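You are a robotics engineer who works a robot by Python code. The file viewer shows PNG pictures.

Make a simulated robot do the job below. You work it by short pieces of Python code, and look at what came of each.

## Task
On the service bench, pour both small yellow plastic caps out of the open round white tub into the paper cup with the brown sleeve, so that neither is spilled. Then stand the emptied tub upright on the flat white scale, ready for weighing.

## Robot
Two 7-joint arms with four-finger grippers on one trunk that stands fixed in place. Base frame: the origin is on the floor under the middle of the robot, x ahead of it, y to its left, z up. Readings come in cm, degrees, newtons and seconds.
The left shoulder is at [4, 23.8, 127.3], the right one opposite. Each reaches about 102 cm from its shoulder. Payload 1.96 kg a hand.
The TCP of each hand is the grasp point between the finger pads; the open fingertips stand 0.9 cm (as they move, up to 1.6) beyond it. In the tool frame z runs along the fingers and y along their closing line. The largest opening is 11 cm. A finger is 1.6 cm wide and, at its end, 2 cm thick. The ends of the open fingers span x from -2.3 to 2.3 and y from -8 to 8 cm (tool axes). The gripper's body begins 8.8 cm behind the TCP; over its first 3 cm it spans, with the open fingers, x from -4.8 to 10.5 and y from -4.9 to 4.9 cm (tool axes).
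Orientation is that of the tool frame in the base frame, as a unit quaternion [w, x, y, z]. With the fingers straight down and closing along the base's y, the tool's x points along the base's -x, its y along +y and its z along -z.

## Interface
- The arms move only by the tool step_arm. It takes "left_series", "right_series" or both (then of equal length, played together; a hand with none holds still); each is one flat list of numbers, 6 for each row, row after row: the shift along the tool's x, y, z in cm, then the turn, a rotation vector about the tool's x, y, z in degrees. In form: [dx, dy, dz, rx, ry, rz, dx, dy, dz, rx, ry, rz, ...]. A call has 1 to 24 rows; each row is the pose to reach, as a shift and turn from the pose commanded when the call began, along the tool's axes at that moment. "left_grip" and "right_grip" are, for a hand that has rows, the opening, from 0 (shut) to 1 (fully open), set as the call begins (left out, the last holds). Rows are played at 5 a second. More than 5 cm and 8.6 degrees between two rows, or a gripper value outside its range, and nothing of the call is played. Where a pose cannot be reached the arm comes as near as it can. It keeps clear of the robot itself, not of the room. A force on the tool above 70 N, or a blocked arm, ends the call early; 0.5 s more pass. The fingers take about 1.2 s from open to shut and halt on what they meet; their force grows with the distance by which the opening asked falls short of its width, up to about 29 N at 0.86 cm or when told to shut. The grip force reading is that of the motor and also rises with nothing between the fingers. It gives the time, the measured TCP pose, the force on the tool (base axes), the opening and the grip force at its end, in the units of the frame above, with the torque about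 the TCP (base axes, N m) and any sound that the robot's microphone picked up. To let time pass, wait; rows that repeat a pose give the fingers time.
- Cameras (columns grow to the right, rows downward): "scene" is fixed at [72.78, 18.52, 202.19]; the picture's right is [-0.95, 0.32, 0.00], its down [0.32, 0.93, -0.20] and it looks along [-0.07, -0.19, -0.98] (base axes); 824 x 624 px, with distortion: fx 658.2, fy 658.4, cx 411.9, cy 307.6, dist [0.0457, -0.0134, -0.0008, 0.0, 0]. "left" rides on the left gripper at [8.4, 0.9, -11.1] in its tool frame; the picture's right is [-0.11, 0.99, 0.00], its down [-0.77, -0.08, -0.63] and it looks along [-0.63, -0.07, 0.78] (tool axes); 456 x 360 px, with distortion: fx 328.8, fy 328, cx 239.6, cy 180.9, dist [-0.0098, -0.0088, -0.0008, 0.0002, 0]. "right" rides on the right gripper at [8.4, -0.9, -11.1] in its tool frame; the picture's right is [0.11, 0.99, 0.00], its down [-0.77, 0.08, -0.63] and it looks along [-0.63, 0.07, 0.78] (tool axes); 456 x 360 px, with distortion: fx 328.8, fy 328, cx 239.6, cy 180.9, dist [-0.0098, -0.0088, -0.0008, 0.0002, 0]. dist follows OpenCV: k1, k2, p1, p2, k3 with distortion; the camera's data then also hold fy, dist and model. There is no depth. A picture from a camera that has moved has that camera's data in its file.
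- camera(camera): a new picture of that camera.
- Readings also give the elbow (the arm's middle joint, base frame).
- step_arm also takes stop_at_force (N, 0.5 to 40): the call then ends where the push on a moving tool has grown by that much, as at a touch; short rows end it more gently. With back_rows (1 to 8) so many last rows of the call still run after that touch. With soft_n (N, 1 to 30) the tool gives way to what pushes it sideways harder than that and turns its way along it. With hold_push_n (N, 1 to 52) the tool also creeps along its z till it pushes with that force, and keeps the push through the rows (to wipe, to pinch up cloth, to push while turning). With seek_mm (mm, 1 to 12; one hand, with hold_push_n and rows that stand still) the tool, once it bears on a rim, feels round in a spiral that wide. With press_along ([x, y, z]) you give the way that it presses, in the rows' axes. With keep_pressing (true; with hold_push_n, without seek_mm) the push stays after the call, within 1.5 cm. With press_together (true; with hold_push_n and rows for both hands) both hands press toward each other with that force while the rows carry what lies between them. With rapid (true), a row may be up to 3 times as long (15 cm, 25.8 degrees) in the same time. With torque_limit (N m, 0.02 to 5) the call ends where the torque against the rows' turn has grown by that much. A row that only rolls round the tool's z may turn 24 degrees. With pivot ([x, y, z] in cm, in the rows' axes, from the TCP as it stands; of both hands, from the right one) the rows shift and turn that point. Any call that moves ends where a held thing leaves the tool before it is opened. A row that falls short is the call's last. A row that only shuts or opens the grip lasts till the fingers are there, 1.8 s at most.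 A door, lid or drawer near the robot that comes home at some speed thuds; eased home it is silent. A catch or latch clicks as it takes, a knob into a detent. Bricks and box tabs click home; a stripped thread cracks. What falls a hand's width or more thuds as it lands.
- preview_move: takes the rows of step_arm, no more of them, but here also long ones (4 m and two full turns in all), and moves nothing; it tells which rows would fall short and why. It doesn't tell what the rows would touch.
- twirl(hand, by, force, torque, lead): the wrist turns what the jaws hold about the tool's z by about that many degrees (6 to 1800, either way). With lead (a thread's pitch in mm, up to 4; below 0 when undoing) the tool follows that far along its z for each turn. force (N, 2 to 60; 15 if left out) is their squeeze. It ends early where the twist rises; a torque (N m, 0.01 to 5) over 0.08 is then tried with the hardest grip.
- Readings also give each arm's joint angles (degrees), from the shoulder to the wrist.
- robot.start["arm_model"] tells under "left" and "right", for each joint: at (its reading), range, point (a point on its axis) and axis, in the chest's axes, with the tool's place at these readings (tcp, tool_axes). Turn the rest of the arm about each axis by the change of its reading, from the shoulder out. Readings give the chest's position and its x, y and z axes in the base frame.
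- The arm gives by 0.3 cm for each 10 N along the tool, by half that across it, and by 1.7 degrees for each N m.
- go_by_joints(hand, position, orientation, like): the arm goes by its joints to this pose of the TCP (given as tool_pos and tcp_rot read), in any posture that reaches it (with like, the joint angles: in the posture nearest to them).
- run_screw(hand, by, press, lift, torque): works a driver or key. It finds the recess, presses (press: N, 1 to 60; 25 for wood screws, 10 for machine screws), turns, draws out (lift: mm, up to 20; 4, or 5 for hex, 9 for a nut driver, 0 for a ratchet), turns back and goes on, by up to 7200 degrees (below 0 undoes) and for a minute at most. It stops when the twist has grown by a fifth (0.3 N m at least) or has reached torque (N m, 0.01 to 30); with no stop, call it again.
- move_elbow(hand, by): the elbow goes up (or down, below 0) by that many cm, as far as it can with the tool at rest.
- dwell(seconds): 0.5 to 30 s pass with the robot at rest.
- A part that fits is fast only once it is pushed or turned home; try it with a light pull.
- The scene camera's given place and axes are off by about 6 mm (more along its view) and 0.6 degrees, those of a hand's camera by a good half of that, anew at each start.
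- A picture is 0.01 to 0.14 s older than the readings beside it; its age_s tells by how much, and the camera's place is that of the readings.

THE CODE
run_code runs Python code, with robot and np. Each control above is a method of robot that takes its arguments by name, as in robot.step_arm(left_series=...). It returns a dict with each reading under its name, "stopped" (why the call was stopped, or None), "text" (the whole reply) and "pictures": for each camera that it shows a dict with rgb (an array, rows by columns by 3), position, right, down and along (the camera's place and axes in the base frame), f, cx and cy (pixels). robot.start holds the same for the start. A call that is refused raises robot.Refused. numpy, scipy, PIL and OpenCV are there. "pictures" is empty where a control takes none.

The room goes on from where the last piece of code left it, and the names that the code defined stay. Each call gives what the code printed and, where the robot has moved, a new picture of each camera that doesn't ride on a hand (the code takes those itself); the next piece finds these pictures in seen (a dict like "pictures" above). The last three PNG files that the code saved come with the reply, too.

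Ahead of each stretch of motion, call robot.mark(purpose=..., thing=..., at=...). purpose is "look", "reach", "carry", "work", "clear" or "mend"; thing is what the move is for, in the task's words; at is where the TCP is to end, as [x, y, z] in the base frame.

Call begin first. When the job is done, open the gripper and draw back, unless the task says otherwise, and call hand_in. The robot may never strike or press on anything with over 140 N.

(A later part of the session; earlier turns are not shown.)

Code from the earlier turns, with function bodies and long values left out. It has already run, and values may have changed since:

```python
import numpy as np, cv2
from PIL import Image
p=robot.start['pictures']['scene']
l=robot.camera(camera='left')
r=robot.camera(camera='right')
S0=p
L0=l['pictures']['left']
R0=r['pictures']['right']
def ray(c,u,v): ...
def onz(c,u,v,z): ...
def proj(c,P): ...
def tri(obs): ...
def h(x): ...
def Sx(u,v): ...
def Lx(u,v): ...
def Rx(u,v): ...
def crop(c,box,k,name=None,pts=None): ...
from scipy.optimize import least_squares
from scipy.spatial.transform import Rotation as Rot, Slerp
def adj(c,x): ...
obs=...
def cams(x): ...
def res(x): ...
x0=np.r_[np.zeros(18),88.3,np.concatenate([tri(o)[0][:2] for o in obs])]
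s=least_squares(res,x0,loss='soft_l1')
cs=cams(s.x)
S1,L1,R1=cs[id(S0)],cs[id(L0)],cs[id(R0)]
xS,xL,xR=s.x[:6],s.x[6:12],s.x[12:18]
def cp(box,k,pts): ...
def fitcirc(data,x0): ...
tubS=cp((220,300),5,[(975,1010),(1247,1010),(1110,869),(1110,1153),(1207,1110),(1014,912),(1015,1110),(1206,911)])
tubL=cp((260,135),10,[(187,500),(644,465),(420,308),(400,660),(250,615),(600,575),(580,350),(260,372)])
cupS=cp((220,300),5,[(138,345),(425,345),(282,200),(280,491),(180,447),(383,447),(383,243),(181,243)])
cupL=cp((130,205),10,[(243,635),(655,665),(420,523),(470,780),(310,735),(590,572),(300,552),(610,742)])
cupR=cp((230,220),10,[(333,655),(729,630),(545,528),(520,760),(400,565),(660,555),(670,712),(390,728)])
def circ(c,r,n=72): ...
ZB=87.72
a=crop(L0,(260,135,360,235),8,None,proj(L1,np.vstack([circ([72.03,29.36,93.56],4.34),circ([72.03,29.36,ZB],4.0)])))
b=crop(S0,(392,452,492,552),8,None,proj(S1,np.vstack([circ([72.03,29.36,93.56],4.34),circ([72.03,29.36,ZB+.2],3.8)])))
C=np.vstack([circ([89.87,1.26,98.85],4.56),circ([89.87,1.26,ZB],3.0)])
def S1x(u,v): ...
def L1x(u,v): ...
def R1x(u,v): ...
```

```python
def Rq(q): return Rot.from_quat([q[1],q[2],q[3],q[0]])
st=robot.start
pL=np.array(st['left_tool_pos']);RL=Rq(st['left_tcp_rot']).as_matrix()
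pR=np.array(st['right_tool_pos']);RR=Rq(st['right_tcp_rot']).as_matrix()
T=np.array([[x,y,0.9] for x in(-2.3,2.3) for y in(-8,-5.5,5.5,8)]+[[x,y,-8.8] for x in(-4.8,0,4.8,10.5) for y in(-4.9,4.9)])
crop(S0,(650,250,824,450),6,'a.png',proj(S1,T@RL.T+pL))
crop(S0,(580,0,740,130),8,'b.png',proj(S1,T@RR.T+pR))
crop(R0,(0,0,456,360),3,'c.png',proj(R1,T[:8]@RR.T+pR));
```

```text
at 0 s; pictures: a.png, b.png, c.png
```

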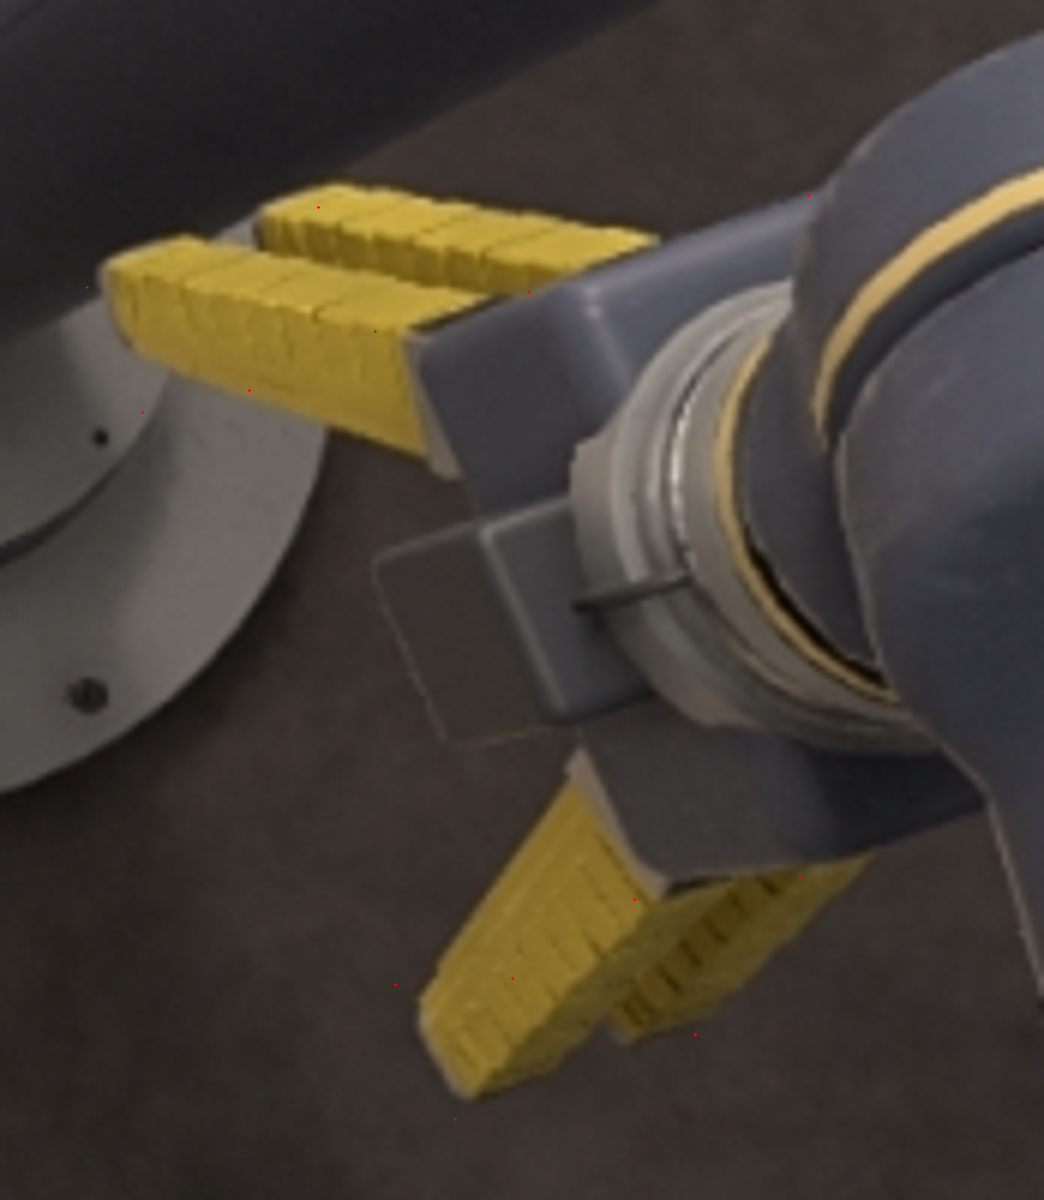

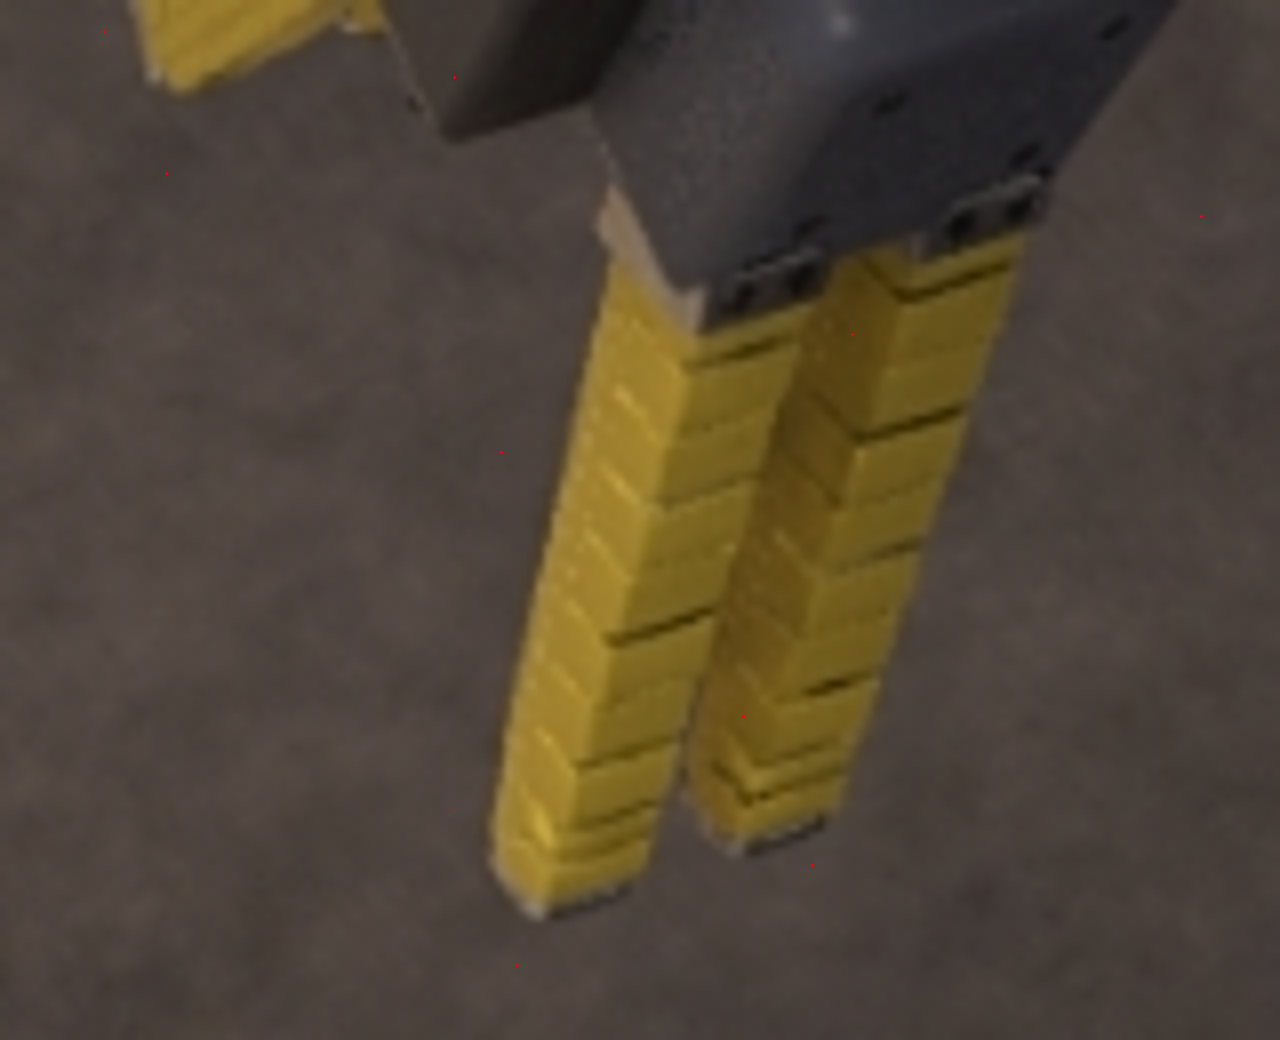

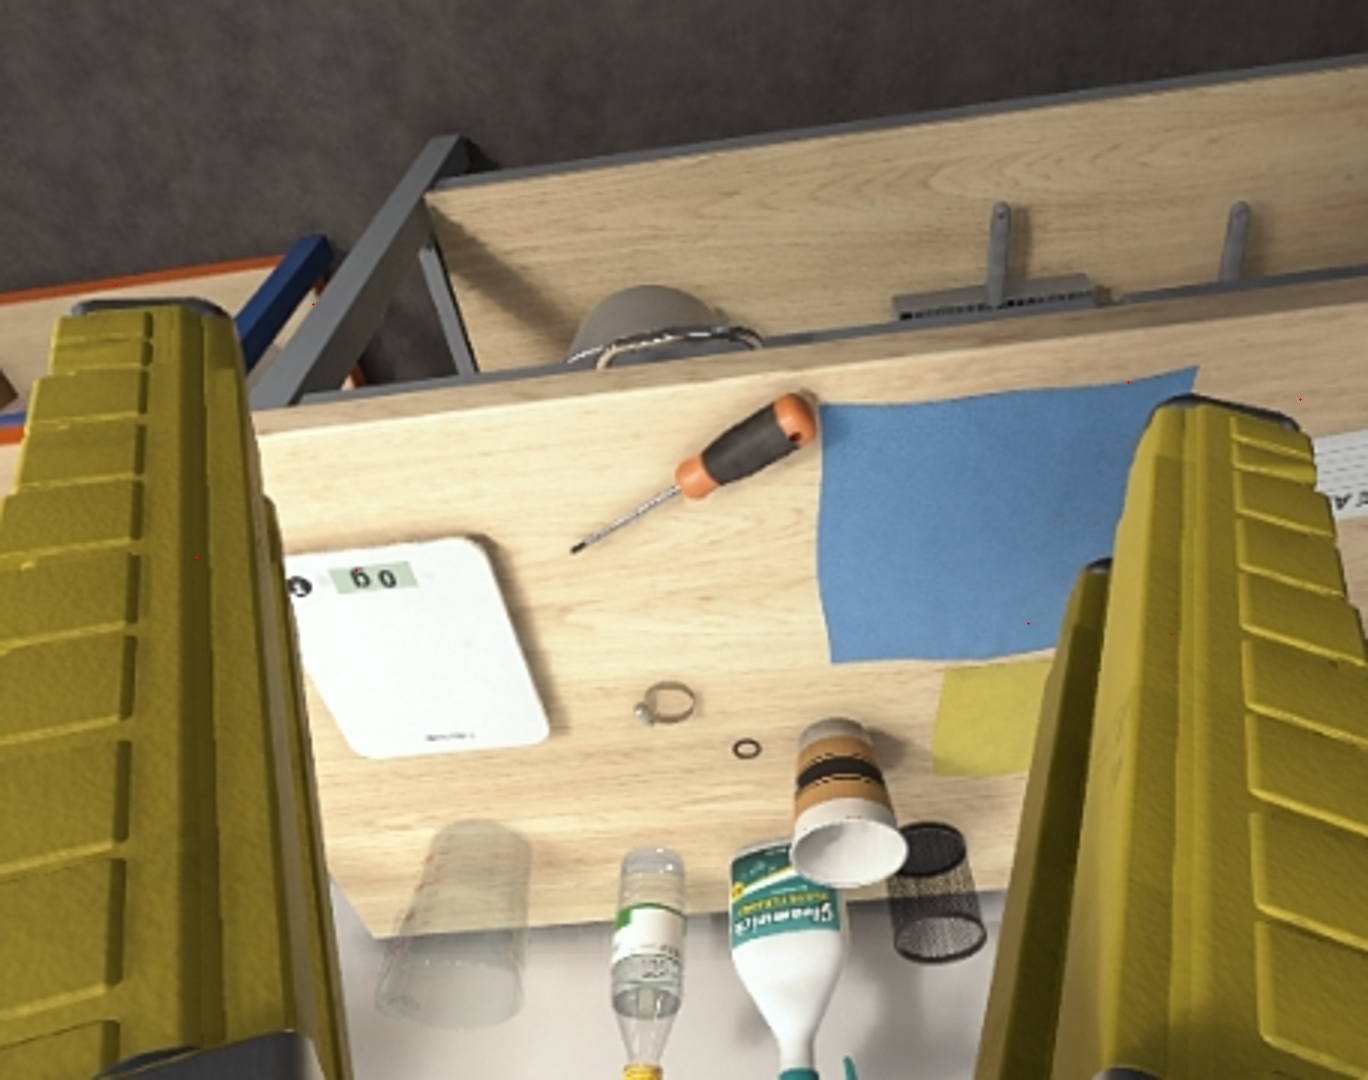

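```python
# finger profile
for q in [(205,315),(255,1030),(55,320),(1165,405),(1120,1070),(1300,440)]:
    o,d=ray(R1,(q[0]+.5)/3-.5,(q[1]+.5)/3-.5); o=RR.T@(o-pR); d=RR.T@d; print(q,o+d*(2.3-o[0])/d[0])
am=st['arm_model']['right']; q0=np.array(am['at']); rng=np.array(am['range']); PT=np.array(am['point']); AX=np.array(am['axis']); AX/=np.linalg.norm(AX,axis=1)[:,None]
CH=np.array(st['chest position'])
def fk(q,full=False):
    R=np.eye(3);t=np.zeros(3);ps=[];ax=[]
    for i in range(7):
        ps.append(R@PT[i]+t+CH);ax.append(R@AX[i])
        Ri=Rot.from_rotvec(AX[i]*np.radians(q[i]-q0[i])).as_matrix()
        t=t+R@(PT[i]-Ri@PT[i]);R=R@Ri
    P=R@np.array(am['tcp'])+t+CH; M=R@np.array(am['tool_axes']).T
    return (P,M,np.array(ps),np.array(ax)) if full else (P,M)
def ik(P,M,q,it=60):
    q=np.array(q,float)
    for _ in range(it):
        p_,m_,ps,ax=fk(q,True)
        e=np.r_[(P-p_)/30,Rot.from_matrix(M@m_.T).as_rotvec()]
        if np.linalg.norm(e)<3e-4: break
        J=np.vstack([np.cross(ax,p_-ps).T/30,ax.T])
        W=np.ones(7)
        for k in range(3):
            Jw=J*W; dq=np.degrees(Jw.T@np.linalg.solve(Jw@Jw.T+1e-3*np.eye(6),e))
            bad=((q+dq<rng[:,0]+2)|(q+dq>rng[:,1]-2))&(W>0)&((q<rng[:,0]+3)|(q>rng[:,1]-3))
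            if not bad.any(): break
            W[bad]=0
        dq*=min(1,15/max(1e-9,np.abs(dq).max())); q=np.clip(q+dq,rng[:,0]+2,rng[:,1]-2)
    return q,np.linalg.norm(e)
def side(az,pitch,roll=0):
    a,t=np.radians([az,pitch]); z=np.array([np.cos(a)*np.cos(t),np.sin(a)*np.cos(t),-np.sin(t)]); x=np.array([np.cos(a)*np.sin(t),np.sin(a)*np.sin(t),np.cos(t)])
    return np.c_[x,np.cross(z,x),z]@Rot.from_euler('z',roll,degrees=True).as_matrix()
rs=np.random.RandomState(0)
for nm,P,M in [('grasp',[72,29.4,91],side(35,25)),('pour',[88,3,106],side(20,15,0)),('scale',[83,-33,93],side(0,25))]:
    print(nm);n=0
    for k in range(30):
        q,e=ik(np.array(P,float),M,np.r_[rs.uniform(30,90),rs.uniform(0,40),rs.uniform(-90,0),60,rs.uniform(-150,150,3)])
        if e<1e-3:
            print(q.round(0),fk(q,True)[2][3]); n+=1
            if n>7:break
```

```text
(205, 315) [ 2.3  -6.65  0.33]
(255, 1030) [ 2.3  -2.96 -8.34]
(55, 320) [ 2.3  -8.24 -0.14]
(1165, 405) [2.3  5.83 0.35]
(1120, 1070) [ 2.3   2.36 -8.34]
(1300, 440) [ 2.3   7.45 -0.24]
grasp
[  88.  -21. -141.   62.   19.  -42.  -38.] [ 44.55  -6.16 123.37]
[  56.   -9.  -79.   62.   13.  -46. -108.] [ 40.21 -13.43 103.79]
[  47.  -13.  -61.   62.   10.  -46. -127.] [ 36.1  -11.23  99.31]
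[  74.  -11. -111.   62.   17.  -45.  -73.] [ 44.88 -12.49 114.2 ]
[  54.  -10.  -75.   62.   13.  -46. -111.] [ 39.51 -13.16 102.86]
[  40.  -17.  -47.   62.    8.  -46. -144.] [32.48 -8.26 96.97]
[  87.  -19. -137.   62.   19.  -42.  -42.] [ 44.88  -7.19 122.4 ]
[ 63.  -9. -91.  62.  15. -46. -94.] [ 42.56 -13.81 107.68]
pour
[ 100.    4. -139.   71.   10.  -43.  -31.] [ 48.06 -24.38 132.53]
[  98.    6. -133.   71.   10.  -43.  -38.] [ 48.17 -25.96 130.99]
[ 102.    1. -145.   71.    9.  -43.  -23.] [ 47.84 -22.42 134.06]
[  52.    3.  -40.   71.   18.  -47. -140.] [ 40.54 -23.94 102.08]
[  58.    8.  -53.   71.   17.  -46. -125.] [ 42.41 -27.48 105.34]
[  62.   11.  -62.   71.   17.  -46. -115.] [ 43.59 -29.28 107.98]
[  66.   13.  -71.   71.   16.  -45. -106.] [ 44.61 -30.48 110.68]
[  91.   11. -119.   71.   12.  -43.  -54.] [ 48.07 -29.   126.78]
scale
[  94.   33. -141.   82.  162.   46.  124.] [ 42.27 -46.24 127.37]
[ 55.  42. -69.  82.  19. -46. -99.] [ 33.38 -50.94 108.07]
[  76.   43. -105.   82.   12.  -44.  -68.] [ 37.43 -51.39 117.84]
[ 34.  -5.  21.  82.  25. -61. 170.] [ 31.47 -21.4   92.49]
[  80.   42. -112.   82.   11.  -44.  -62.] [ 38.37 -50.86 119.85]
[ 34.  -5.  21.  82.  25. -61. 170.] [ 31.47 -21.4   92.49]
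[ 34.  -5.  21.  82.  25. -61. 170.] [ 31.47 -21.4   92.49]
[  94.   33. -141.   82.  162.   46.  123.] [ 42.26 -46.25 127.35]
at 0 s; pictures: none, as the robot has not moved
```

```python
TUB=np.array([72.03,29.36]); AZ=30;PITCH=18
Mg=side(AZ,PITCH); ah=np.array([np.cos(np.radians(AZ)),np.sin(np.radians(AZ)),0])
Ppre=np.r_[TUB,ZB+10]-12*ah
for seed in ([70,-8,-100,90,15,-46,-80],[60,-5,-85,90,15,-46,-95],[80,-8,-120,90,15,-46,-60]):
    q,e=ik(Ppre,Mg,seed); print(Ppre,q,e,fk(q,True)[2][3])
qpre,e=ik(Ppre,Mg,[60,-5,-85,90,15,-46,-95])
for s_ in np.linspace(0,1,11):
    P,M,ps,ax=fk(q0+(qpre-q0)*s_,True); d=(Ppre-pR)/np.linalg.norm(Ppre-pR); print(round(s_,1),P,M[:,2],ps[3],ps[5],np.linalg.norm(np.cross(P-pR,d)).round(1))
def quat(M):
    q=Rot.from_matrix(M).as_quat(); return [float(q[3]),float(q[0]),float(q[1]),float(q[2])]
def rows(P0,M0,poses):
    out=[]
    for P,M in poses: out+=list(M0.T@(np.array(P)-P0))+list(np.degrees(Rot.from_matrix(M0.T@M).as_rotvec()))
    return [float(v) for v in out]
print(robot.preview_move(right_series=rows(pR,RR,[(Ppre,Mg)]))['text'])
```

```text
[61.64 23.36 97.72] [ 64.41   1.75 -95.32  96.49  14.72 -79.07 -72.41] 1.2219690335416956e-05 [ 43.86 -21.83 107.84]
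[61.64 23.36 97.72] [ 52.76   1.43 -81.47  96.49  10.1  -76.04 -89.4 ] 1.3739143964183917e-06 [ 39.58 -21.6  100.84]
[61.64 23.36 97.72] [  78.94   -1.9  -112.76   96.49   20.8   -81.18  -51.28] 1.2294873417851103e-05 [ 47.07 -19.25 117.55]
0.0 [ 33.39 -14.77 131.73] [-0.  0. -1.] [ 37.07 -47.7  144.69] [ 33.42 -14.82 154.51] 0.1
0.1 [ 33.94  -7.26 129.39] [-0.16  0.22 -0.96] [ 40.14 -45.34 141.35] [ 37.67 -12.38 151.28] 4.5
0.2 [ 33.61   0.49 128.58] [-0.34  0.45 -0.82] [ 42.72 -42.9  137.52] [ 41.42  -9.84 147.32] 10.1
0.3 [ 33.8    7.85 129.43] [-0.47  0.66 -0.58] [ 44.72 -40.38 133.26] [ 44.53  -7.2  142.74] 15.9
0.4 [ 35.82  14.31 131.13] [-0.49  0.83 -0.29] [ 46.08 -37.81 128.68] [ 46.9   -4.5  137.66] 20.8
0.5 [ 40.25  19.53 132.19] [-0.36  0.93 -0.  ] [ 46.76 -35.18 123.89] [ 48.44  -1.73 132.21] 24.0
0.6 [ 46.61  23.29 131.  ] [-0.11  0.97  0.2 ] [ 46.72 -32.5  119.01] [ 49.11   1.09 126.54] 24.9
0.7 [ 53.55  25.49 126.51] [0.21 0.95 0.25] [ 45.97 -29.8  114.15] [ 48.87   3.94 120.8 ] 23.0
0.8 [ 59.27  26.12 118.68] [0.51 0.85 0.15] [ 44.5  -27.07 109.42] [ 47.73   6.8  115.15] 17.9
0.9 [ 62.22  25.32 108.51] [ 0.72  0.69 -0.06] [ 42.36 -24.34 104.95] [ 45.71   9.67 109.76] 9.9
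1.0 [61.64 23.36 97.72] [ 0.82  0.48 -0.31] [ 39.58 -21.6  100.84] [ 42.87  12.53 104.76] 0.0
every row is in reach
at 0 s; pictures: scene
```

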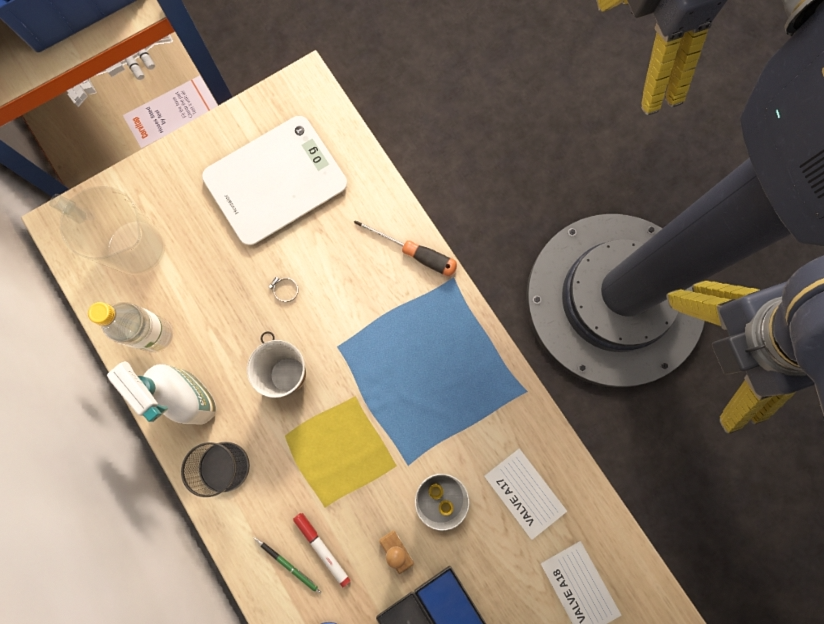

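```python
seq=[(Ppre,Mg),(np.r_[TUB,ZB+3.5],Mg),(np.array([76,22,106.]),side(27,18)),(np.array([87,8,105.]),side(18,18)),(np.array([88,6,106.]),side(18,15,70)),(np.array([89,2,107.]),side(18,12,150)),(np.array([87,-5,110.]),side(14,15,70)),(np.array([84,-25,105.]),side(5,18)),(np.array([83,-33,93.]),side(0,18))]
pv=robot.preview_move(right_series=rows(pR,RR,seq)); print({k:v for k,v in pv.items() if k!='pictures'})
def interp(A,B,n,ease=False):
    out=[];rv=Rot.from_matrix(A[1].T@B[1]).as_rotvec()
    for i in range(1,n+1):
        s=i/n
        if ease: s=0.5-0.5*np.cos(np.pi*s)
        out.append((A[0]+(B[0]-A[0])*s,A[1]@Rot.from_rotvec(rv*s).as_matrix()))
    return out
print(np.degrees(Rot.from_matrix(RR.T@Mg).as_rotvec()))
q=q0.copy()
for P,M in interp((pR,RR),seq[0],24):
    q,e=ik(P,M,q); print(P,M[:,2],q.round(0),round(e,3),fk(q,True)[2][3])
```

```text
{'stopped': None, 'text': 'right hand would fall short: row 5, 6, 7, 8, 9 (row 5: joint 3, 5 at its end (1 is at the shoulder); short by 0.3 cm and 20.0 degrees; another posture of the arm reaches the last pose)', 'right hand would fall short': 'row 5, 6, 7, 8, 9 (row 5: joint 3, 5 at its end (1 is at the shoulder); short by 0.3 cm and 20.0 degrees; another posture of the arm reaches the last pose)'}
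[-90.47  24.16 124.33]
[ 34.56 -13.29 130.31] [-0.02  0.07 -1.  ] [ 112.   36.  -68.  128.  -97.  125. -118.] 0.0 [ 38.29 -47.52 142.43]
[ 35.73 -11.69 128.9 ] [-0.02  0.14 -0.99] [ 108.   36.  -66.  128.  -98.  122. -111.] 0.0 [ 39.38 -47.25 140.17]
[ 36.91 -10.1  127.48] [-0.03  0.2  -0.98] [ 104.   35.  -65.  128.  -99.  118. -104.] 0.0 [ 40.3  -46.99 137.88]
[ 38.09  -8.51 126.06] [-0.02  0.27 -0.96] [ 100.   35.  -64.  128. -101.  114.  -97.] 0.0 [ 41.06 -46.73 135.57]
[ 39.27  -6.91 124.64] [-0.01  0.33 -0.94] [  97.   35.  -63.  128. -104.  110.  -90.] 0.0 [ 41.69 -46.44 133.23]
[ 40.44  -5.32 123.23] [ 0.    0.39 -0.92] [  93.   34.  -63.  128. -106.  106.  -84.] 0.0 [ 42.19 -46.1  130.87]
[ 41.62  -3.73 121.81] [ 0.03  0.45 -0.89] [  89.   33.  -62.  129. -110.  103.  -77.] 0.0 [ 42.56 -45.7  128.49]
[ 42.8   -2.13 120.39] [ 0.05  0.51 -0.86] [  86.   33.  -61.  129. -113.  100.  -71.] 0.0 [ 42.83 -45.22 126.08]
[ 43.98  -0.54 118.98] [ 0.09  0.56 -0.83] [  82.   32.  -61.  129. -118.   96.  -64.] 0.0 [ 43.   -44.65 123.66]
[ 45.15   1.05 117.56] [ 0.13  0.6  -0.79] [  79.   31.  -61.  129. -123.   93.  -58.] 0.0 [ 43.06 -43.96 121.21]
[ 46.33   2.65 116.14] [ 0.17  0.64 -0.75] [  75.   30.  -61.  129. -128.   91.  -52.] 0.0 [ 43.01 -43.13 118.74]
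[ 47.51   4.24 114.72] [ 0.21  0.67 -0.71] [  72.   28.  -61.  129. -134.   89.  -45.] 0.0 [ 42.86 -42.15 116.23]
[ 48.69   5.83 113.31] [ 0.26  0.69 -0.67] [  68.   27.  -61.  128. -140.   87.  -39.] 0.0 [ 42.58 -41.01 113.69]
[ 49.86   7.43 111.89] [ 0.32  0.71 -0.63] [  65.   25.  -61.  128. -147.   85.  -33.] 0.0 [ 42.15 -39.68 111.11]
[ 51.04   9.02 110.47] [ 0.37  0.72 -0.59] [  61.   23.  -62.  127. -154.   84.  -28.] 0.0 [ 41.56 -38.15 108.51]
[ 52.22  10.61 109.06] [ 0.42  0.72 -0.55] [  58.   20.  -62.  125. -161.   83.  -23.] 0.0 [ 40.78 -36.41 105.89]
[ 53.4   12.21 107.64] [ 0.48  0.71 -0.51] [  65.   23.  -74.  123. -162.   71.   -3.] 0.05 [ 42.49 -38.36 110.68]
[ 54.57  13.8  106.22] [ 0.54  0.7  -0.47] [  60.   23.  -70.  119. -162.   70.   -3.] 0.153 [ 40.88 -38.13 107.19]
[ 55.75  15.39 104.81] [ 0.59  0.68 -0.44] [  54.   22.  -65.  116. -162.   68.   -3.] 0.24 [ 39.18 -37.29 103.83]
[ 56.93  16.99 103.39] [ 0.64  0.65 -0.41] [  48.   21.  -61.  112. -162.   66.   -3.] 0.349 [ 36.65 -36.78 100.18]
[ 58.11  18.58 101.97] [ 0.69  0.62 -0.38] [  40.   21.  -55.  110. -162.   63.   -3.] 0.51 [ 32.47 -37.07  95.93]
[ 59.28  20.17 100.55] [ 0.74  0.57 -0.35] [  36.   15.  -53.  103. -162.   52.   -3.] 0.443 [ 31.01 -32.33  93.11]
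[60.46 21.77 99.14] [ 0.78  0.53 -0.33] [  11.  -21.  -20.   95. -162.   44.  -55.] 0.329 [14.85 -6.85 87.7 ]
[61.64 23.36 97.72] [ 0.82  0.48 -0.31] [  12.  -21.  -22.   90. -162.   36.  -47.] 0.34 [15.4  -6.77 87.89]
at 0 s; pictures: scene
```

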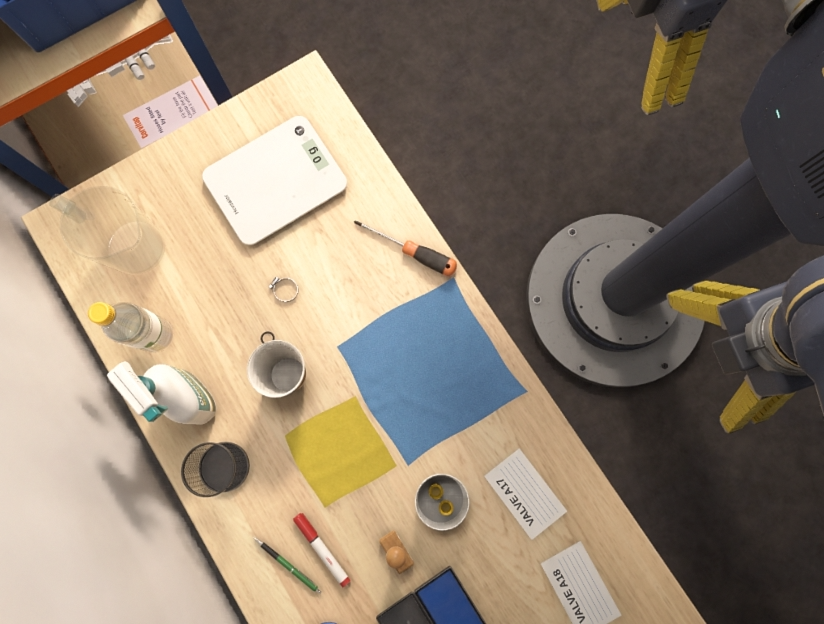

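```python
def rod(a,t):
    K=np.array([[0,-a[2],a[1]],[a[2],0,-a[0]],[-a[1],a[0],0]]); t=t[:,None,None]
    return np.eye(3)+np.sin(t)*K+(1-np.cos(t))*(K@K)
def fkv(Q):
    n=len(Q);R=np.tile(np.eye(3),(n,1,1));t=np.zeros((n,3))
    for i in range(7):
        Ri=rod(AX[i],np.radians(Q[:,i]-q0[i])); t=t+np.einsum('nij,nj->ni',R,PT[i]-Ri@PT[i]);R=R@Ri
    return R@np.array(am['tcp'])+t+CH,R@np.array(am['tool_axes']).T
qpre,e=ik(Ppre,Mg,[70,-8,-100,90,15,-46,-80])
HP=np.array([[x,y,0.9] for x in(-2.3,2.3) for y in(-8,8)]+[[x,y,-10] for x in(-4.8,10.5) for y in(-4.9,4.9)]+[[0,0,-23]])
LP=np.vstack([HP@RL.T+pL])
N=24; ss=np.linspace(0,1,N+1); B=np.array([np.sin(k*np.pi*ss) for k in(1,2,3)]).T
def path(a): return q0+np.outer(ss,qpre-q0)+B@a.reshape(3,7)
def cost(a):
    Q=path(a);P,M=fkv(Q)
    dR=np.degrees(Rot.from_matrix(M[:-1].transpose(0,2,1)@M[1:]).as_rotvec())
    W=np.einsum('nij,kj->nki',M,HP)+P[:,None]
    d=np.linalg.norm(W[:,:,None]-LP,axis=-1).min((1,2))
    return np.r_[np.diff(P,axis=0).ravel()/2,dR.ravel()/5,np.diff(Q,axis=0).ravel()/8,np.maximum(0,15-d)]
so=least_squares(cost,np.zeros(21)); Q=path(so.x);P_,M_=fkv(Q)
W=np.einsum('nij,kj->nki',M_,HP)+P_[:,None]; d=np.linalg.norm(W[:,:,None]-LP,axis=-1).min((1,2))
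for i in range(N+1): print(P_[i],M_[i][:,2],Q[i].round(0),d[i].round(1),W[i,:,2].min().round(1),np.degrees(Rot.from_matrix(M_[max(i-1,0)].T@M_[i]).magnitude()).round(1))
reach=[(P_[i],Rot.from_matrix(M_[i]).as_matrix()) for i in range(1,N+1)]
idx=[1,3,5,7,9,11,12,13,14,15,16,17,18,19,21,23]
print(robot.preview_move(right_series=rows(pR,RR,reach))['text'])
print(robot.preview_move(right_series=rows(pR,RR,[reach[i] for i in idx]+seq[1:]))['text'])
```

```text
[ 33.39 -14.77 131.73] [-0.  0. -1.] [ 116.   37.  -69.  129.  -96.  129. -126.] 20.1 130.8 0.0
[ 34.06 -12.76 132.85] [-0.03  0.14 -0.99] [ 115.   38.  -68.  126.  -91.  121. -124.] 18.1 130.8 8.0
[ 34.66 -10.67 134.1 ] [-0.07  0.27 -0.96] [ 114.   39.  -68.  124.  -86.  112. -122.] 16.6 130.9 8.0
[ 35.16  -8.45 135.21] [-0.11  0.39 -0.91] [ 113.   39.  -67.  122.  -81.  104. -121.] 15.5 131.0 7.8
[ 35.52  -6.04 135.92] [-0.16  0.49 -0.86] [ 112.   39.  -68.  121.  -76.   95. -119.] 14.5 130.8 7.4
[ 35.69  -3.39 136.06] [-0.21  0.58 -0.79] [ 110.   38.  -69.  120.  -71.   87. -116.] 13.3 130.2 7.1
[ 35.61  -0.5  135.63] [-0.28  0.65 -0.71] [ 107.   36.  -70.  120.  -67.   79. -114.] 11.7 129.2 7.0
[ 35.32   2.57 134.73] [-0.34  0.7  -0.63] [ 105.   34.  -71.  120.  -62.   70. -111.] 9.5 127.8 7.2
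[ 34.91   5.73 133.6 ] [-0.4   0.74 -0.53] [ 102.   32.  -73.  120.  -58.   62. -109.] 7.7 126.3 7.6
[ 34.66   8.9  132.5 ] [-0.45  0.78 -0.43] [  99.   29.  -75.  120.  -54.   53. -106.] 6.9 125.0 8.1
[ 34.92  12.01 131.61] [-0.46  0.83 -0.32] [  96.   26.  -77.  119.  -49.   44. -103.] 7.0 124.2 8.7
[ 36.1   14.98 131.01] [-0.44  0.87 -0.21] [  93.   24.  -79.  118.  -45.   36. -100.] 6.8 123.8 9.3
[ 38.54  17.7  130.63] [-0.38  0.92 -0.1 ] [ 90.  22. -81. 116. -40.  27. -97.] 6.3 123.8 9.9
[ 42.38  19.93 130.28] [-0.26  0.96 -0.01] [ 87.  20. -82. 113. -35.  18. -95.] 6.4 123.7 10.7
[ 47.49  21.4  129.77] [-0.11  0.99  0.07] [ 85.  19. -83. 110. -30.   8. -92.] 7.1 122.7 11.4
[ 53.47  21.88 128.89] [0.07 0.99 0.11] [ 84.  18. -83. 106. -25.  -1. -90.] 6.5 121.6 11.9
[ 59.68  21.36 127.44] [0.26 0.96 0.13] [ 82.  18. -84. 102. -19. -10. -88.] 9.2 120.3 11.9
[ 65.36  20.08 125.3 ] [0.43 0.89 0.12] [ 80.  17. -84.  98. -14. -19. -86.] 13.5 118.6 11.5
[ 69.88  18.54 122.43] [0.58 0.81 0.09] [ 79.  16. -85.  95.  -9. -28. -84.] 17.3 116.4 10.6
[ 72.78  17.34 118.84] [0.7  0.72 0.04] [ 77.  15. -85.  93.  -4. -37. -82.] 20.3 113.5 9.3
[ 73.83  16.95 114.69] [ 0.77  0.63 -0.03] [ 75.  13. -87.  92.  -0. -46. -80.] 22.3 110.1 7.8
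[ 73.    17.58 110.2 ] [ 0.82  0.57 -0.1 ] [ 72.  11. -88.  92.   4. -54. -78.] 23.3 106.3 6.3
[ 70.45  19.11 105.68] [ 0.83  0.52 -0.17] [ 70.   8. -90.  93.   8. -63. -76.] 23.6 102.6 5.1
[ 66.5   21.19 101.43] [ 0.83  0.49 -0.24] [ 67.   5. -93.  95.  11. -71. -74.] 24.1 98.8 4.4
[61.64 23.36 97.72] [ 0.82  0.48 -0.31] [ 64.   2. -95.  96.  15. -79. -72.] 23.5 95.3 4.0
every row is in reach
right hand would fall short: row 20, 21, 22, 23, 24 (row 20: joint 3, 5 at its end (1 is at the shoulder); short by 0.3 cm and 20.0 degrees; another posture of the arm reaches the last pose)
at 0 s; pictures: scene
```

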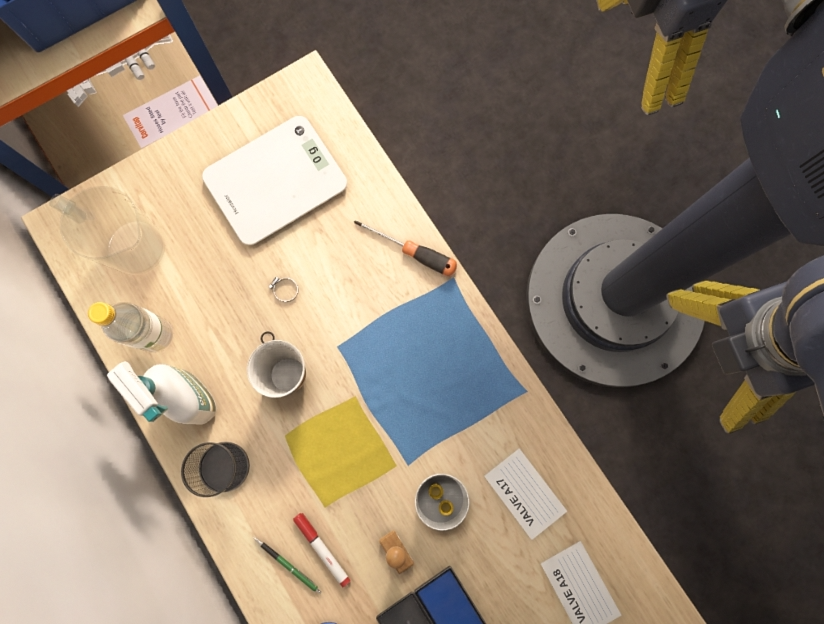

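```python
ss=np.linspace(0,1,17)
def clearL(W):
    # distance to a box around the left hand
    lo=np.array([28,13,130]);hi=np.array([45,30,160])
    dd=np.maximum(lo-W,W-hi); return (np.linalg.norm(np.maximum(dd,0),axis=-1)+np.minimum(dd.max(-1),0)).min(1)
def seg(qa,qb):
    Q=qa+np.outer(ss,qb-qa);P,M=fkv(Q);W=np.einsum('nij,kj->nki',M,HP)+P[:,None]
    dR=np.degrees(Rot.from_matrix(M[:-1].transpose(0,2,1)@M[1:]).magnitude())
    d=(P[-1]-P[0]);d/=np.linalg.norm(d)+1e-9
    return dict(Q=Q,P=P,M=M,L=np.linalg.norm(np.diff(P,axis=0),axis=1).sum(),A=dR.sum(),dev=np.linalg.norm(np.cross(P-P[0],d),axis=1).max(),cl=clearL(W).min(),zmin=W[:,:,2].min())
from scipy.optimize import minimize
def c2(q1,mode):
    a=seg(q0,q1);b=seg(q1,qpre)
    pen=max(0,q1[5]+35) if mode==0 else max(0,40-q1[5])
    return a['L']+b['L']+0.15*(a['A']+b['A'])+5*max(0,10-min(a['cl'],b['cl']))+2*pen+5*max(0,95-min(a['zmin'],b['zmin']))+0.03*(np.linalg.norm(q1-q0)+np.linalg.norm(q1-qpre))
sol={}
for mode,x in((0,[70,15,-80,100,0,-35,-80]),(1,[85,30,-70,120,-30,60,-100])):
    o=minimize(c2,np.array(x,float),args=(mode,),method='Powell',bounds=[(a+10,b-10) for a,b in rng],options=dict(maxfev=2500))
    sol[mode]=o.x;a=seg(q0,o.x);b=seg(o.x,qpre)
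    print(mode,o.x,o.fun,[(k,round(a[k],1),round(b[k],1)) for k in('L','A','dev','cl','zmin')])
    for s_ in(a,b):
        for i in range(0,17,4): print('  ',s_['P'][i],s_['M'][i][:,2],s_['M'][i][:,0])
```

```text
0 [  57.83   44.67 -102.71  134.    -59.59  -35.    -73.63] 106.0580797934774 [('L', np.float64(37.8), np.float64(31.8)), ('A', np.float64(132.5), np.float64(51.7)), ('dev', np.float64(6.8), np.float64(3.2)), ('cl', np.float64(10.2), np.float64(19.1)), ('zmin', np.float64(97.2), np.float64(95.3))]
   [ 33.39 -14.77 131.73] [-0.  0. -1.] [-1.  0.  0.]
   [ 36.51  -5.65 121.39] [-0.18  0.41 -0.89] [-0.98 -0.04  0.18]
   [ 36.34   2.23 115.02] [-0.28  0.79 -0.55] [-0.89 -0.    0.45]
   [ 37.75   5.51 110.88] [-0.08  0.99 -0.12] [-0.67  0.03  0.74]
   [ 40.17   2.26 104.48] [0.37 0.92 0.11] [-0.36  0.03  0.93]
   [ 40.17   2.26 104.48] [0.37 0.92 0.11] [-0.36  0.03  0.93]
   [ 48.36   7.34 102.75] [0.53 0.84 0.08] [-0.22  0.05  0.97]
   [ 55.15  12.62 101.  ] [ 0.68  0.74 -0.01] [-0.07  0.07  0.99]
   [59.76 17.99 99.27] [ 0.78  0.61 -0.14] [0.09 0.11 0.99]
   [61.64 23.36 97.72] [ 0.82  0.48 -0.31] [0.27 0.15 0.95]
1 [  61.     39.68  -84.21  110.03  -32.69   40.   -116.13] 101.07848081776712 [('L', np.float64(35.9), np.float64(27.9)), ('A', np.float64(115.0), np.float64(79.7)), ('dev', np.float64(4.6), np.float64(2.2)), ('cl', np.float64(10.0), np.float64(17.1)), ('zmin', np.float64(99.8), np.float64(95.2))]
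   [ 33.39 -14.77 131.73] [-0.  0. -1.] [-1.  0.  0.]
   [ 34.27  -9.25 125.48] [-0.36  0.26 -0.89] [-0.93 -0.09  0.35]
   [ 35.48  -3.48 120.66] [-0.59  0.54 -0.59] [-0.76 -0.13  0.64]
   [ 39.18   1.32 115.11] [-0.55  0.8  -0.24] [-0.51 -0.1   0.85]
   [ 44.4    3.64 105.1 ] [-0.25  0.97 -0.04] [-0.19 -0.01  0.98]
   [ 44.4    3.64 105.1 ] [-0.25  0.97 -0.04] [-0.19 -0.01  0.98]
   [ 51.82  12.09 103.88] [ 0.08  1.   -0.04] [-0.06  0.05  1.  ]
   [ 57.71  18.07 101.62] [ 0.39  0.91 -0.12] [0.09 0.09 0.99]
   [61.09 21.65 99.04] [ 0.65  0.73 -0.23] [0.21 0.12 0.97]
   [61.64 23.36 97.72] [ 0.82  0.48 -0.31] [0.27 0.15 0.95]
at 0 s; pictures: none, as the robot has not moved
```

```python
q1=np.array([58,44,-102,133,-56,-42,-74.]); a=seg(q0,q1); print([(k,round(a[k],1)) for k in('L','A','dev','cl','zmin')]); P1,M1=fk(q1); M1=Rot.from_matrix(M1).as_matrix(); print(P1,fk(q1,True)[2][3:6])
def show(r): print({k:r[k] for k in r if k.startswith('right') or k in('stopped','clock','sound')})
assert a['cl']>8
robot.mark(purpose='reach',thing='open round white tub',at=[float(v) for v in np.r_[TUB,ZB+3.5]])
r=robot.go_by_joints(hand='right',position=[float(v) for v in P1],orientation=quat(M1),like=[float(v) for v in q1]); print(r['text'])
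cur=(P1,M1)
print(robot.preview_move(right_series=rows(*cur,seq))['text'])
```

```text
[('L', np.float64(39.3)), ('A', np.float64(137.9)), ('dev', np.float64(8.7)), ('cl', np.float64(8.5)), ('zmin', np.float64(97.7))]
[ 43.05   1.55 105.42] [[ 32.54 -52.19 108.62]
 [ 34.23 -41.42 105.04]
 [ 32.48 -18.33 101.95]]
Traceback (most recent call last):
  File "code11", line 6, in <module>
    r=robot.go_by_joints(hand='right',position=[float(v) for v in P1],orientation=quat(M1),like=[float(v) for v in q1]); print(r['text'])
Refused: it found no way there; nothing moved
at 0 s; pictures: scene
```

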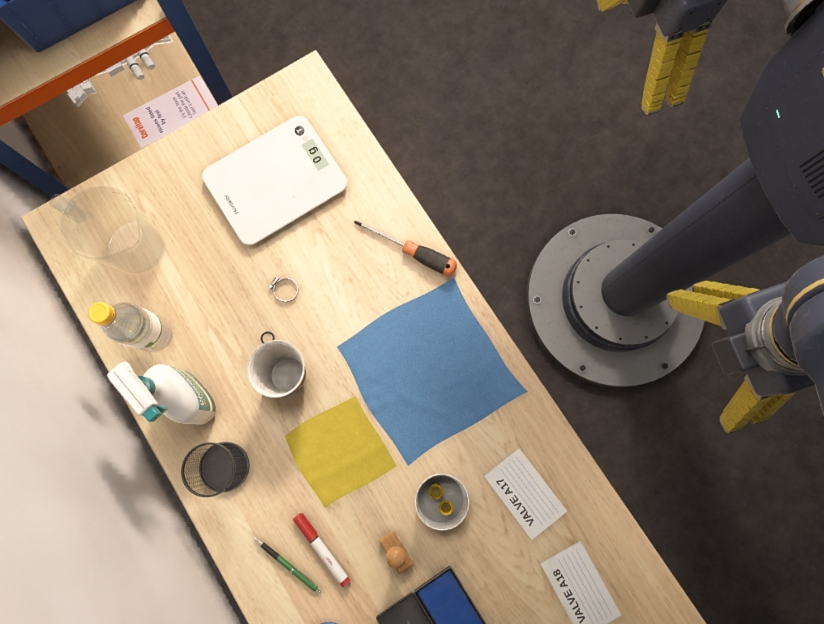

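```python
def c3(q1,cl,j6,j4):
    a=seg(q0,q1);b=seg(q1,qpre)
    return a['L']+b['L']+0.15*(a['A']+b['A'])+5*max(0,cl-min(a['cl'],b['cl']))+2*max(0,q1[5]-j6)+2*max(0,q1[3]-j4)+5*max(0,95-min(a['zmin'],b['zmin']))+0.05*(np.linalg.norm(q1-q0)+np.linalg.norm(q1-qpre))+3*max(0,a['P'][-1,2]-a['P'][:,2].min())
cands=[]
for cl,j6,j4 in((14,-35,128),(17,-35,125),(14,-50,120),(14,-35,110)):
    o=minimize(c3,sol[0],args=(cl,j6,j4),method='Nelder-Mead',options=dict(maxfev=2500))
    a=seg(q0,o.x);b=seg(o.x,qpre);cands.append(o.x)
    print(o.x,round(o.fun),[(k,round(float(a[k]),1),round(float(b[k]),1)) for k in('L','A','dev','cl','zmin')],a['P'][-1],a['M'][-1][:,2])
```

```text
[  68.56   39.23 -112.77  127.98  -73.16  -34.04  -79.11] 129 [('L', 38.7, 30.1), ('A', 112.2, 72.4), ('dev', 4.8, 3.9), ('cl', 10.8, 18.4), ('zmin', 95.7, 95.3)] [ 40.56   5.24 103.47] [0.22 0.97 0.09]
[  59.01   37.16 -103.91  125.    -74.28  -35.    -67.93] 148 [('L', 40.4, 27.9), ('A', 123.6, 62.4), ('dev', 5.5, 3.6), ('cl', 9.5, 18.7), ('zmin', 95.0, 95.0)] [ 41.8    6.97 103.35] [0.29 0.94 0.18]
[  68.75   28.92 -117.1   120.    -65.78  -50.    -33.59] 142 [('L', 45.0, 24.0), ('A', 137.3, 53.7), ('dev', 6.8, 3.1), ('cl', 8.4, 18.6), ('zmin', 95.0, 95.0)] [ 43.73  10.06 101.6 ] [0.31 0.93 0.18]
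[  78.18   38.97 -115.55  110.    -84.93  -35.    -18.05] 142 [('L', 45.5, 28.2), ('A', 128.9, 59.3), ('dev', 8.1, 6.8), ('cl', 9.3, 18.0), ('zmin', 96.6, 95.3)] [ 56.23   0.91 102.65] [0.35 0.94 0.04]
at 0 s; pictures: none, as the robot has not moved
```

```python
moved=False
for q1 in (cands[0],sol[0],cands[1],cands[3],cands[2]):
    P1,M1=fk(q1); M1=Rot.from_matrix(M1).as_matrix()
    try:
        r=robot.go_by_joints(hand='right',position=[float(v) for v in P1],orientation=quat(M1),like=[float(v) for v in q1]); print(q1,r['text']); moved=True; cur=(P1,M1); break
    except robot.Refused as ex: print('refused',ex)
if moved: print(robot.preview_move(right_series=rows(*cur,seq))['text'])
```

```text
[  68.56   39.23 -112.77  127.98  -73.16  -34.04  -79.11] clock: 4.9
left_tool_pos: [39.28, 21.24, 131.16]
left_tcp_rot: [0.0, -0.001, 1.0, 0.0]
left_ft_force: [-1.0, -0.8, -0.9]
left_torque: [0.0, 0.04, 0.0]
left_opening: 10.98
left_grip_force: 0.0
left_joint angles: [110.9, 44.7, -68.8, 122.8, -111.6, 142.1, -148.3]
left_elbow: [35.13, 52.84, 140.42]
right_tool_pos: [40.53, 5.25, 103.48]
right_tcp_rot: [-0.205, 0.324, 0.591, 0.71]
right_ft_force: [0.7, 0.3, 0.5]
right_torque: [0.03, 0.0, -0.02]
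right_opening: 11.0
right_grip_force: 0.2
right_joint angles: [65.9, 39.9, -109.4, 127.9, -74.3, -30.9, -80.7]
right_elbow: [36.45, -49.72, 111.64]
chest position: [-0.0, 0.06, 127.27]
chest axes: [[1.0, 0.0, 0.0], [0.0, 1.0, 0.0], [0.0, 0.0, 1.0]]
right hand would fall short: row 6, 7 (row 6: joint 5 at its end (1 is at the shoulder); short by 0.5 cm and 32.0 degrees; another posture of the arm reaches the last pose)
at 5 s; pictures: scene
```

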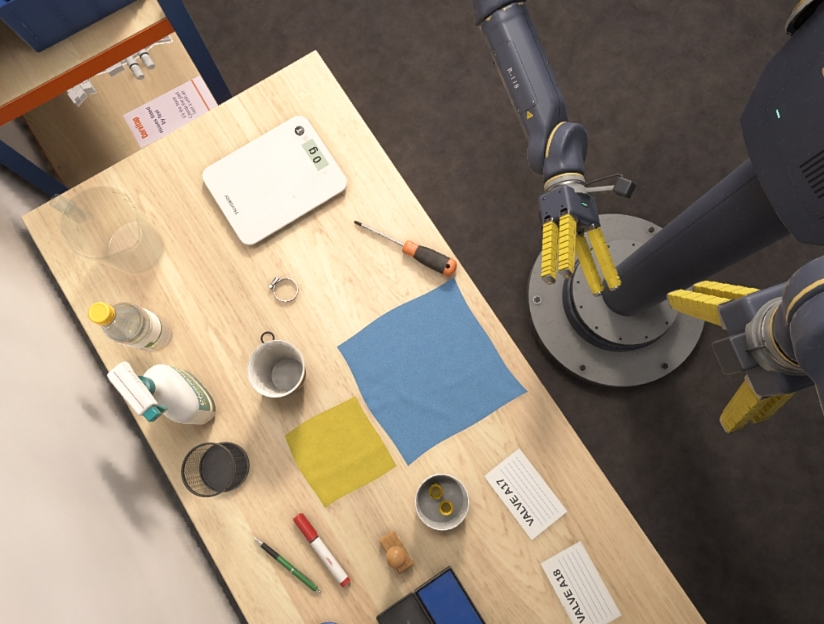

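```python
qc=np.array(r['right_joint angles']); print(fk(qc)[0])
q=qc.copy();prev=cur
for T_ in seq:
    for P,M in interp(prev,T_,10): q,e=ik(P,M,q)
    prev=T_; print(P,q.round(0),round(e,3),fk(q,True)[2][3])
b=seg(qc,qpre); app=[(b['P'][i],Rot.from_matrix(b['M'][i]).as_matrix()) for i in range(2,17,2)]
print(robot.preview_move(right_series=rows(*cur,app+seq[1:]))['text'])
for roll in(100,115,130):
    print(roll,robot.preview_move(right_series=rows(*cur,app+seq[1:5]+[(np.array([89,2,107.]),side(18,12,roll))]))['text'])
```

```text
[ 40.49   5.32 103.45]
[61.64 23.36 97.72] [ 55.   2. -84.  96.  11. -77. -86.] 0.0 [ 40.49 -21.79 102.08]
[72.03 29.36 91.22] [ 59. -10. -88.  61.  -0. -50. -84.] 0.0 [ 40.81 -12.95 104.96]
[ 76.  22. 106.] [ 70.   0. -83.  79.  21. -62. -91.] 0.0 [ 45.72 -20.55 112.47]
[ 87.   8. 105.] [ 72.   8. -82.  68.  20. -51. -94.] 0.0 [ 46.28 -26.66 114.09]
[ 88.   6. 106.] [ 57.   3. -51.  69.  13. -49. -53.] 0.0 [ 42.35 -23.84 104.93]
[ 89.   2. 107.] [ 46.  -9. -17.  70.  14. -45. -14.] 0.0 [ 37.6  -16.02  99.32]
[ 87.  -5. 110.] [ 56.  14. -47.  82.  21. -57. -54.] 0.0 [ 41.3  -32.05 104.69]
[ 84. -25. 105.] [ 64.  40. -71.  90.  21. -53. -96.] 0.0 [ 36.68 -49.87 112.43]
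[ 83. -33.  93.] [ 52.  42. -68.  82.   3. -43. -89.] 0.0 [ 32.52 -50.8  106.64]
right hand would fall short: row 13, 14 (row 13: joint 5 at its end (1 is at the shoulder); short by 0.5 cm and 32.0 degrees; another posture of the arm reaches the last pose)
100 every row is in reach
115 every row is in reach
130 every row is in reach
at 5 s; pictures: scene
```

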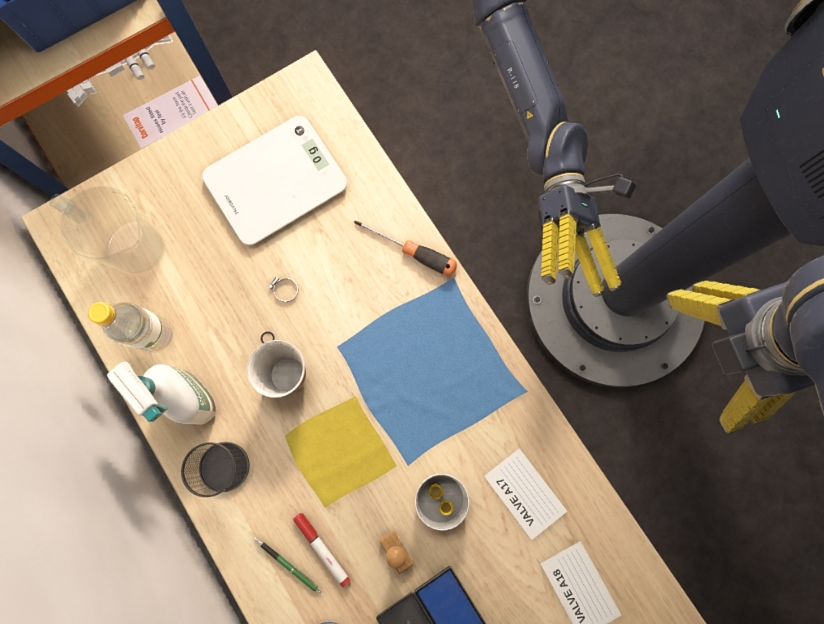

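```python
def rows(P0,M0,poses):
    out=[];last=np.zeros(3)
    for P,M in poses:
        v=np.degrees(Rot.from_matrix(M0.T@M).as_rotvec());n=np.linalg.norm(v)
        if n>1e-6:
            w=v-360*v/n
            if np.linalg.norm(w-last)<np.linalg.norm(v-last): v=w
        last=v; out+=list(M0.T@(np.array(P)-P0))+list(v)
    return [float(v) for v in out]
print(np.array(rows(*cur,seq)).reshape(-1,6))
print(robot.preview_move(right_series=rows(*cur,app+seq[1:]))['text'])
print(robot.preview_move(right_series=rows(*cur,seq))['text'])
```

```text
[[-17.17   6.27  21.71 -36.43 -39.43  46.89]
 [-28.5    7.43  29.23 -36.43 -39.43  46.89]
 [-21.53  22.11  24.3  -39.37 -40.45  46.88]
 [-31.25  31.93  13.03 -48.21 -43.44  46.72]
 [-31.43  33.75  11.4  -73.61  -5.97 106.54]
 [-31.8   36.01   7.83 -79.83  61.94 168.03]
 [-28.92  38.29   0.86 -78.11  -4.62 105.18]
 [-32.2   37.14 -19.68 -61.06 -47.57  46.11]
 [-40.72  29.79 -28.76 -66.02 -49.1   45.76]]
every row is in reach
every row is in reach
at 5 s; pictures: scene
```

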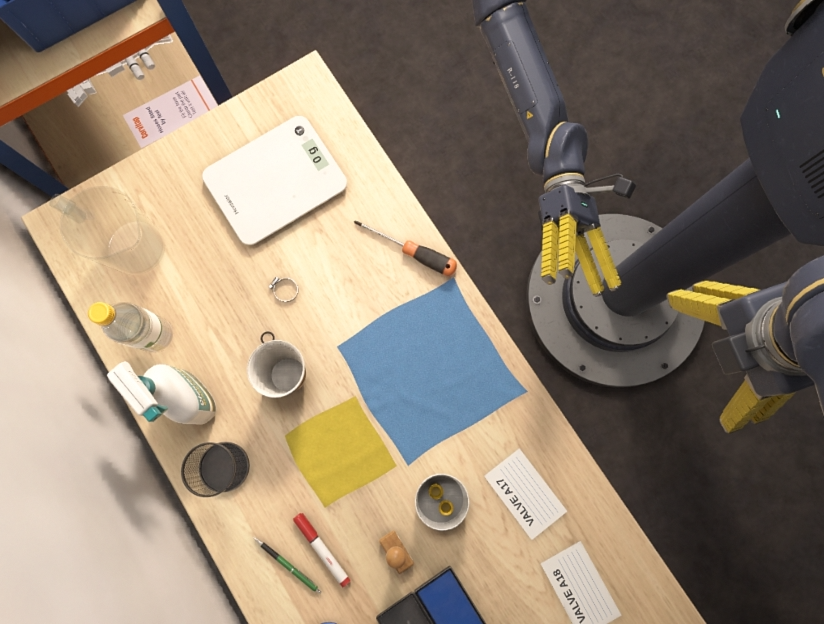

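```python
Ra=robot.camera(camera='right')['pictures']['right']
def play(poses,**kw):
    global cur
    r=robot.step_arm(right_series=rows(*cur,poses),**kw)
    if r['stopped'] is None: cur=(np.array(poses[-1][0],float),poses[-1][1])
    else: cur=(np.array(r['right_tool_pos']),Rq(r['right_tcp_rot']).as_matrix())
    show(r); print('err',np.array(r['right_tool_pos'])-poses[-1][0],np.degrees(Rot.from_matrix(poses[-1][1].T@Rq(r['right_tcp_rot']).as_matrix()).as_rotvec()))
    for ln in r['text'].split('\n'):
        if not ln.startswith(('left','right_','chest','clock')): print('  >',ln)
    return r
Ppre=np.r_[TUB,ZB+9]-10*ah
robot.mark(purpose='reach',thing='open round white tub',at=[float(v) for v in np.r_[TUB,ZB+3.5]])
r=play(interp(cur,(Ppre,Mg),14,True))
Rb=robot.camera(camera='right')['pictures']['right']
crop(Ra,(0,0,456,360),3,'a.png')
crop(Rb,(0,0,456,360),3,'b.png',proj(adj(Rb,xR),np.vstack([circ([72.03,29.36,93.56],4.34),circ([72.03,29.36,ZB],4.0)])));
```

```text
{'stopped': None, 'clock': 8.1, 'right_tool_pos': [63.36, 24.36, 96.64], 'right_tcp_rot': [-0.153, 0.782, 0.209, 0.567], 'right_ft_force': [0.6, 0.4, -0.1], 'right_torque': [-0.03, -0.03, 0.0], 'right_opening': 11.0, 'right_grip_force': 0.1, 'right_joint angles': [55.6, 0.3, -84.8, 91.5, 9.4, -72.5, -86.0], 'right_elbow': [40.61, -20.69, 102.77], "right joints allow a turn about the tool's z of": [90.0, -160.0]}
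err [-0.01  0.   -0.08] [ 0.06 -0.08  0.12]
  > right joints allow a turn about the tool's z of: [90.0, -160.0]
at 8 s; pictures: scene, a.png, b.png
```

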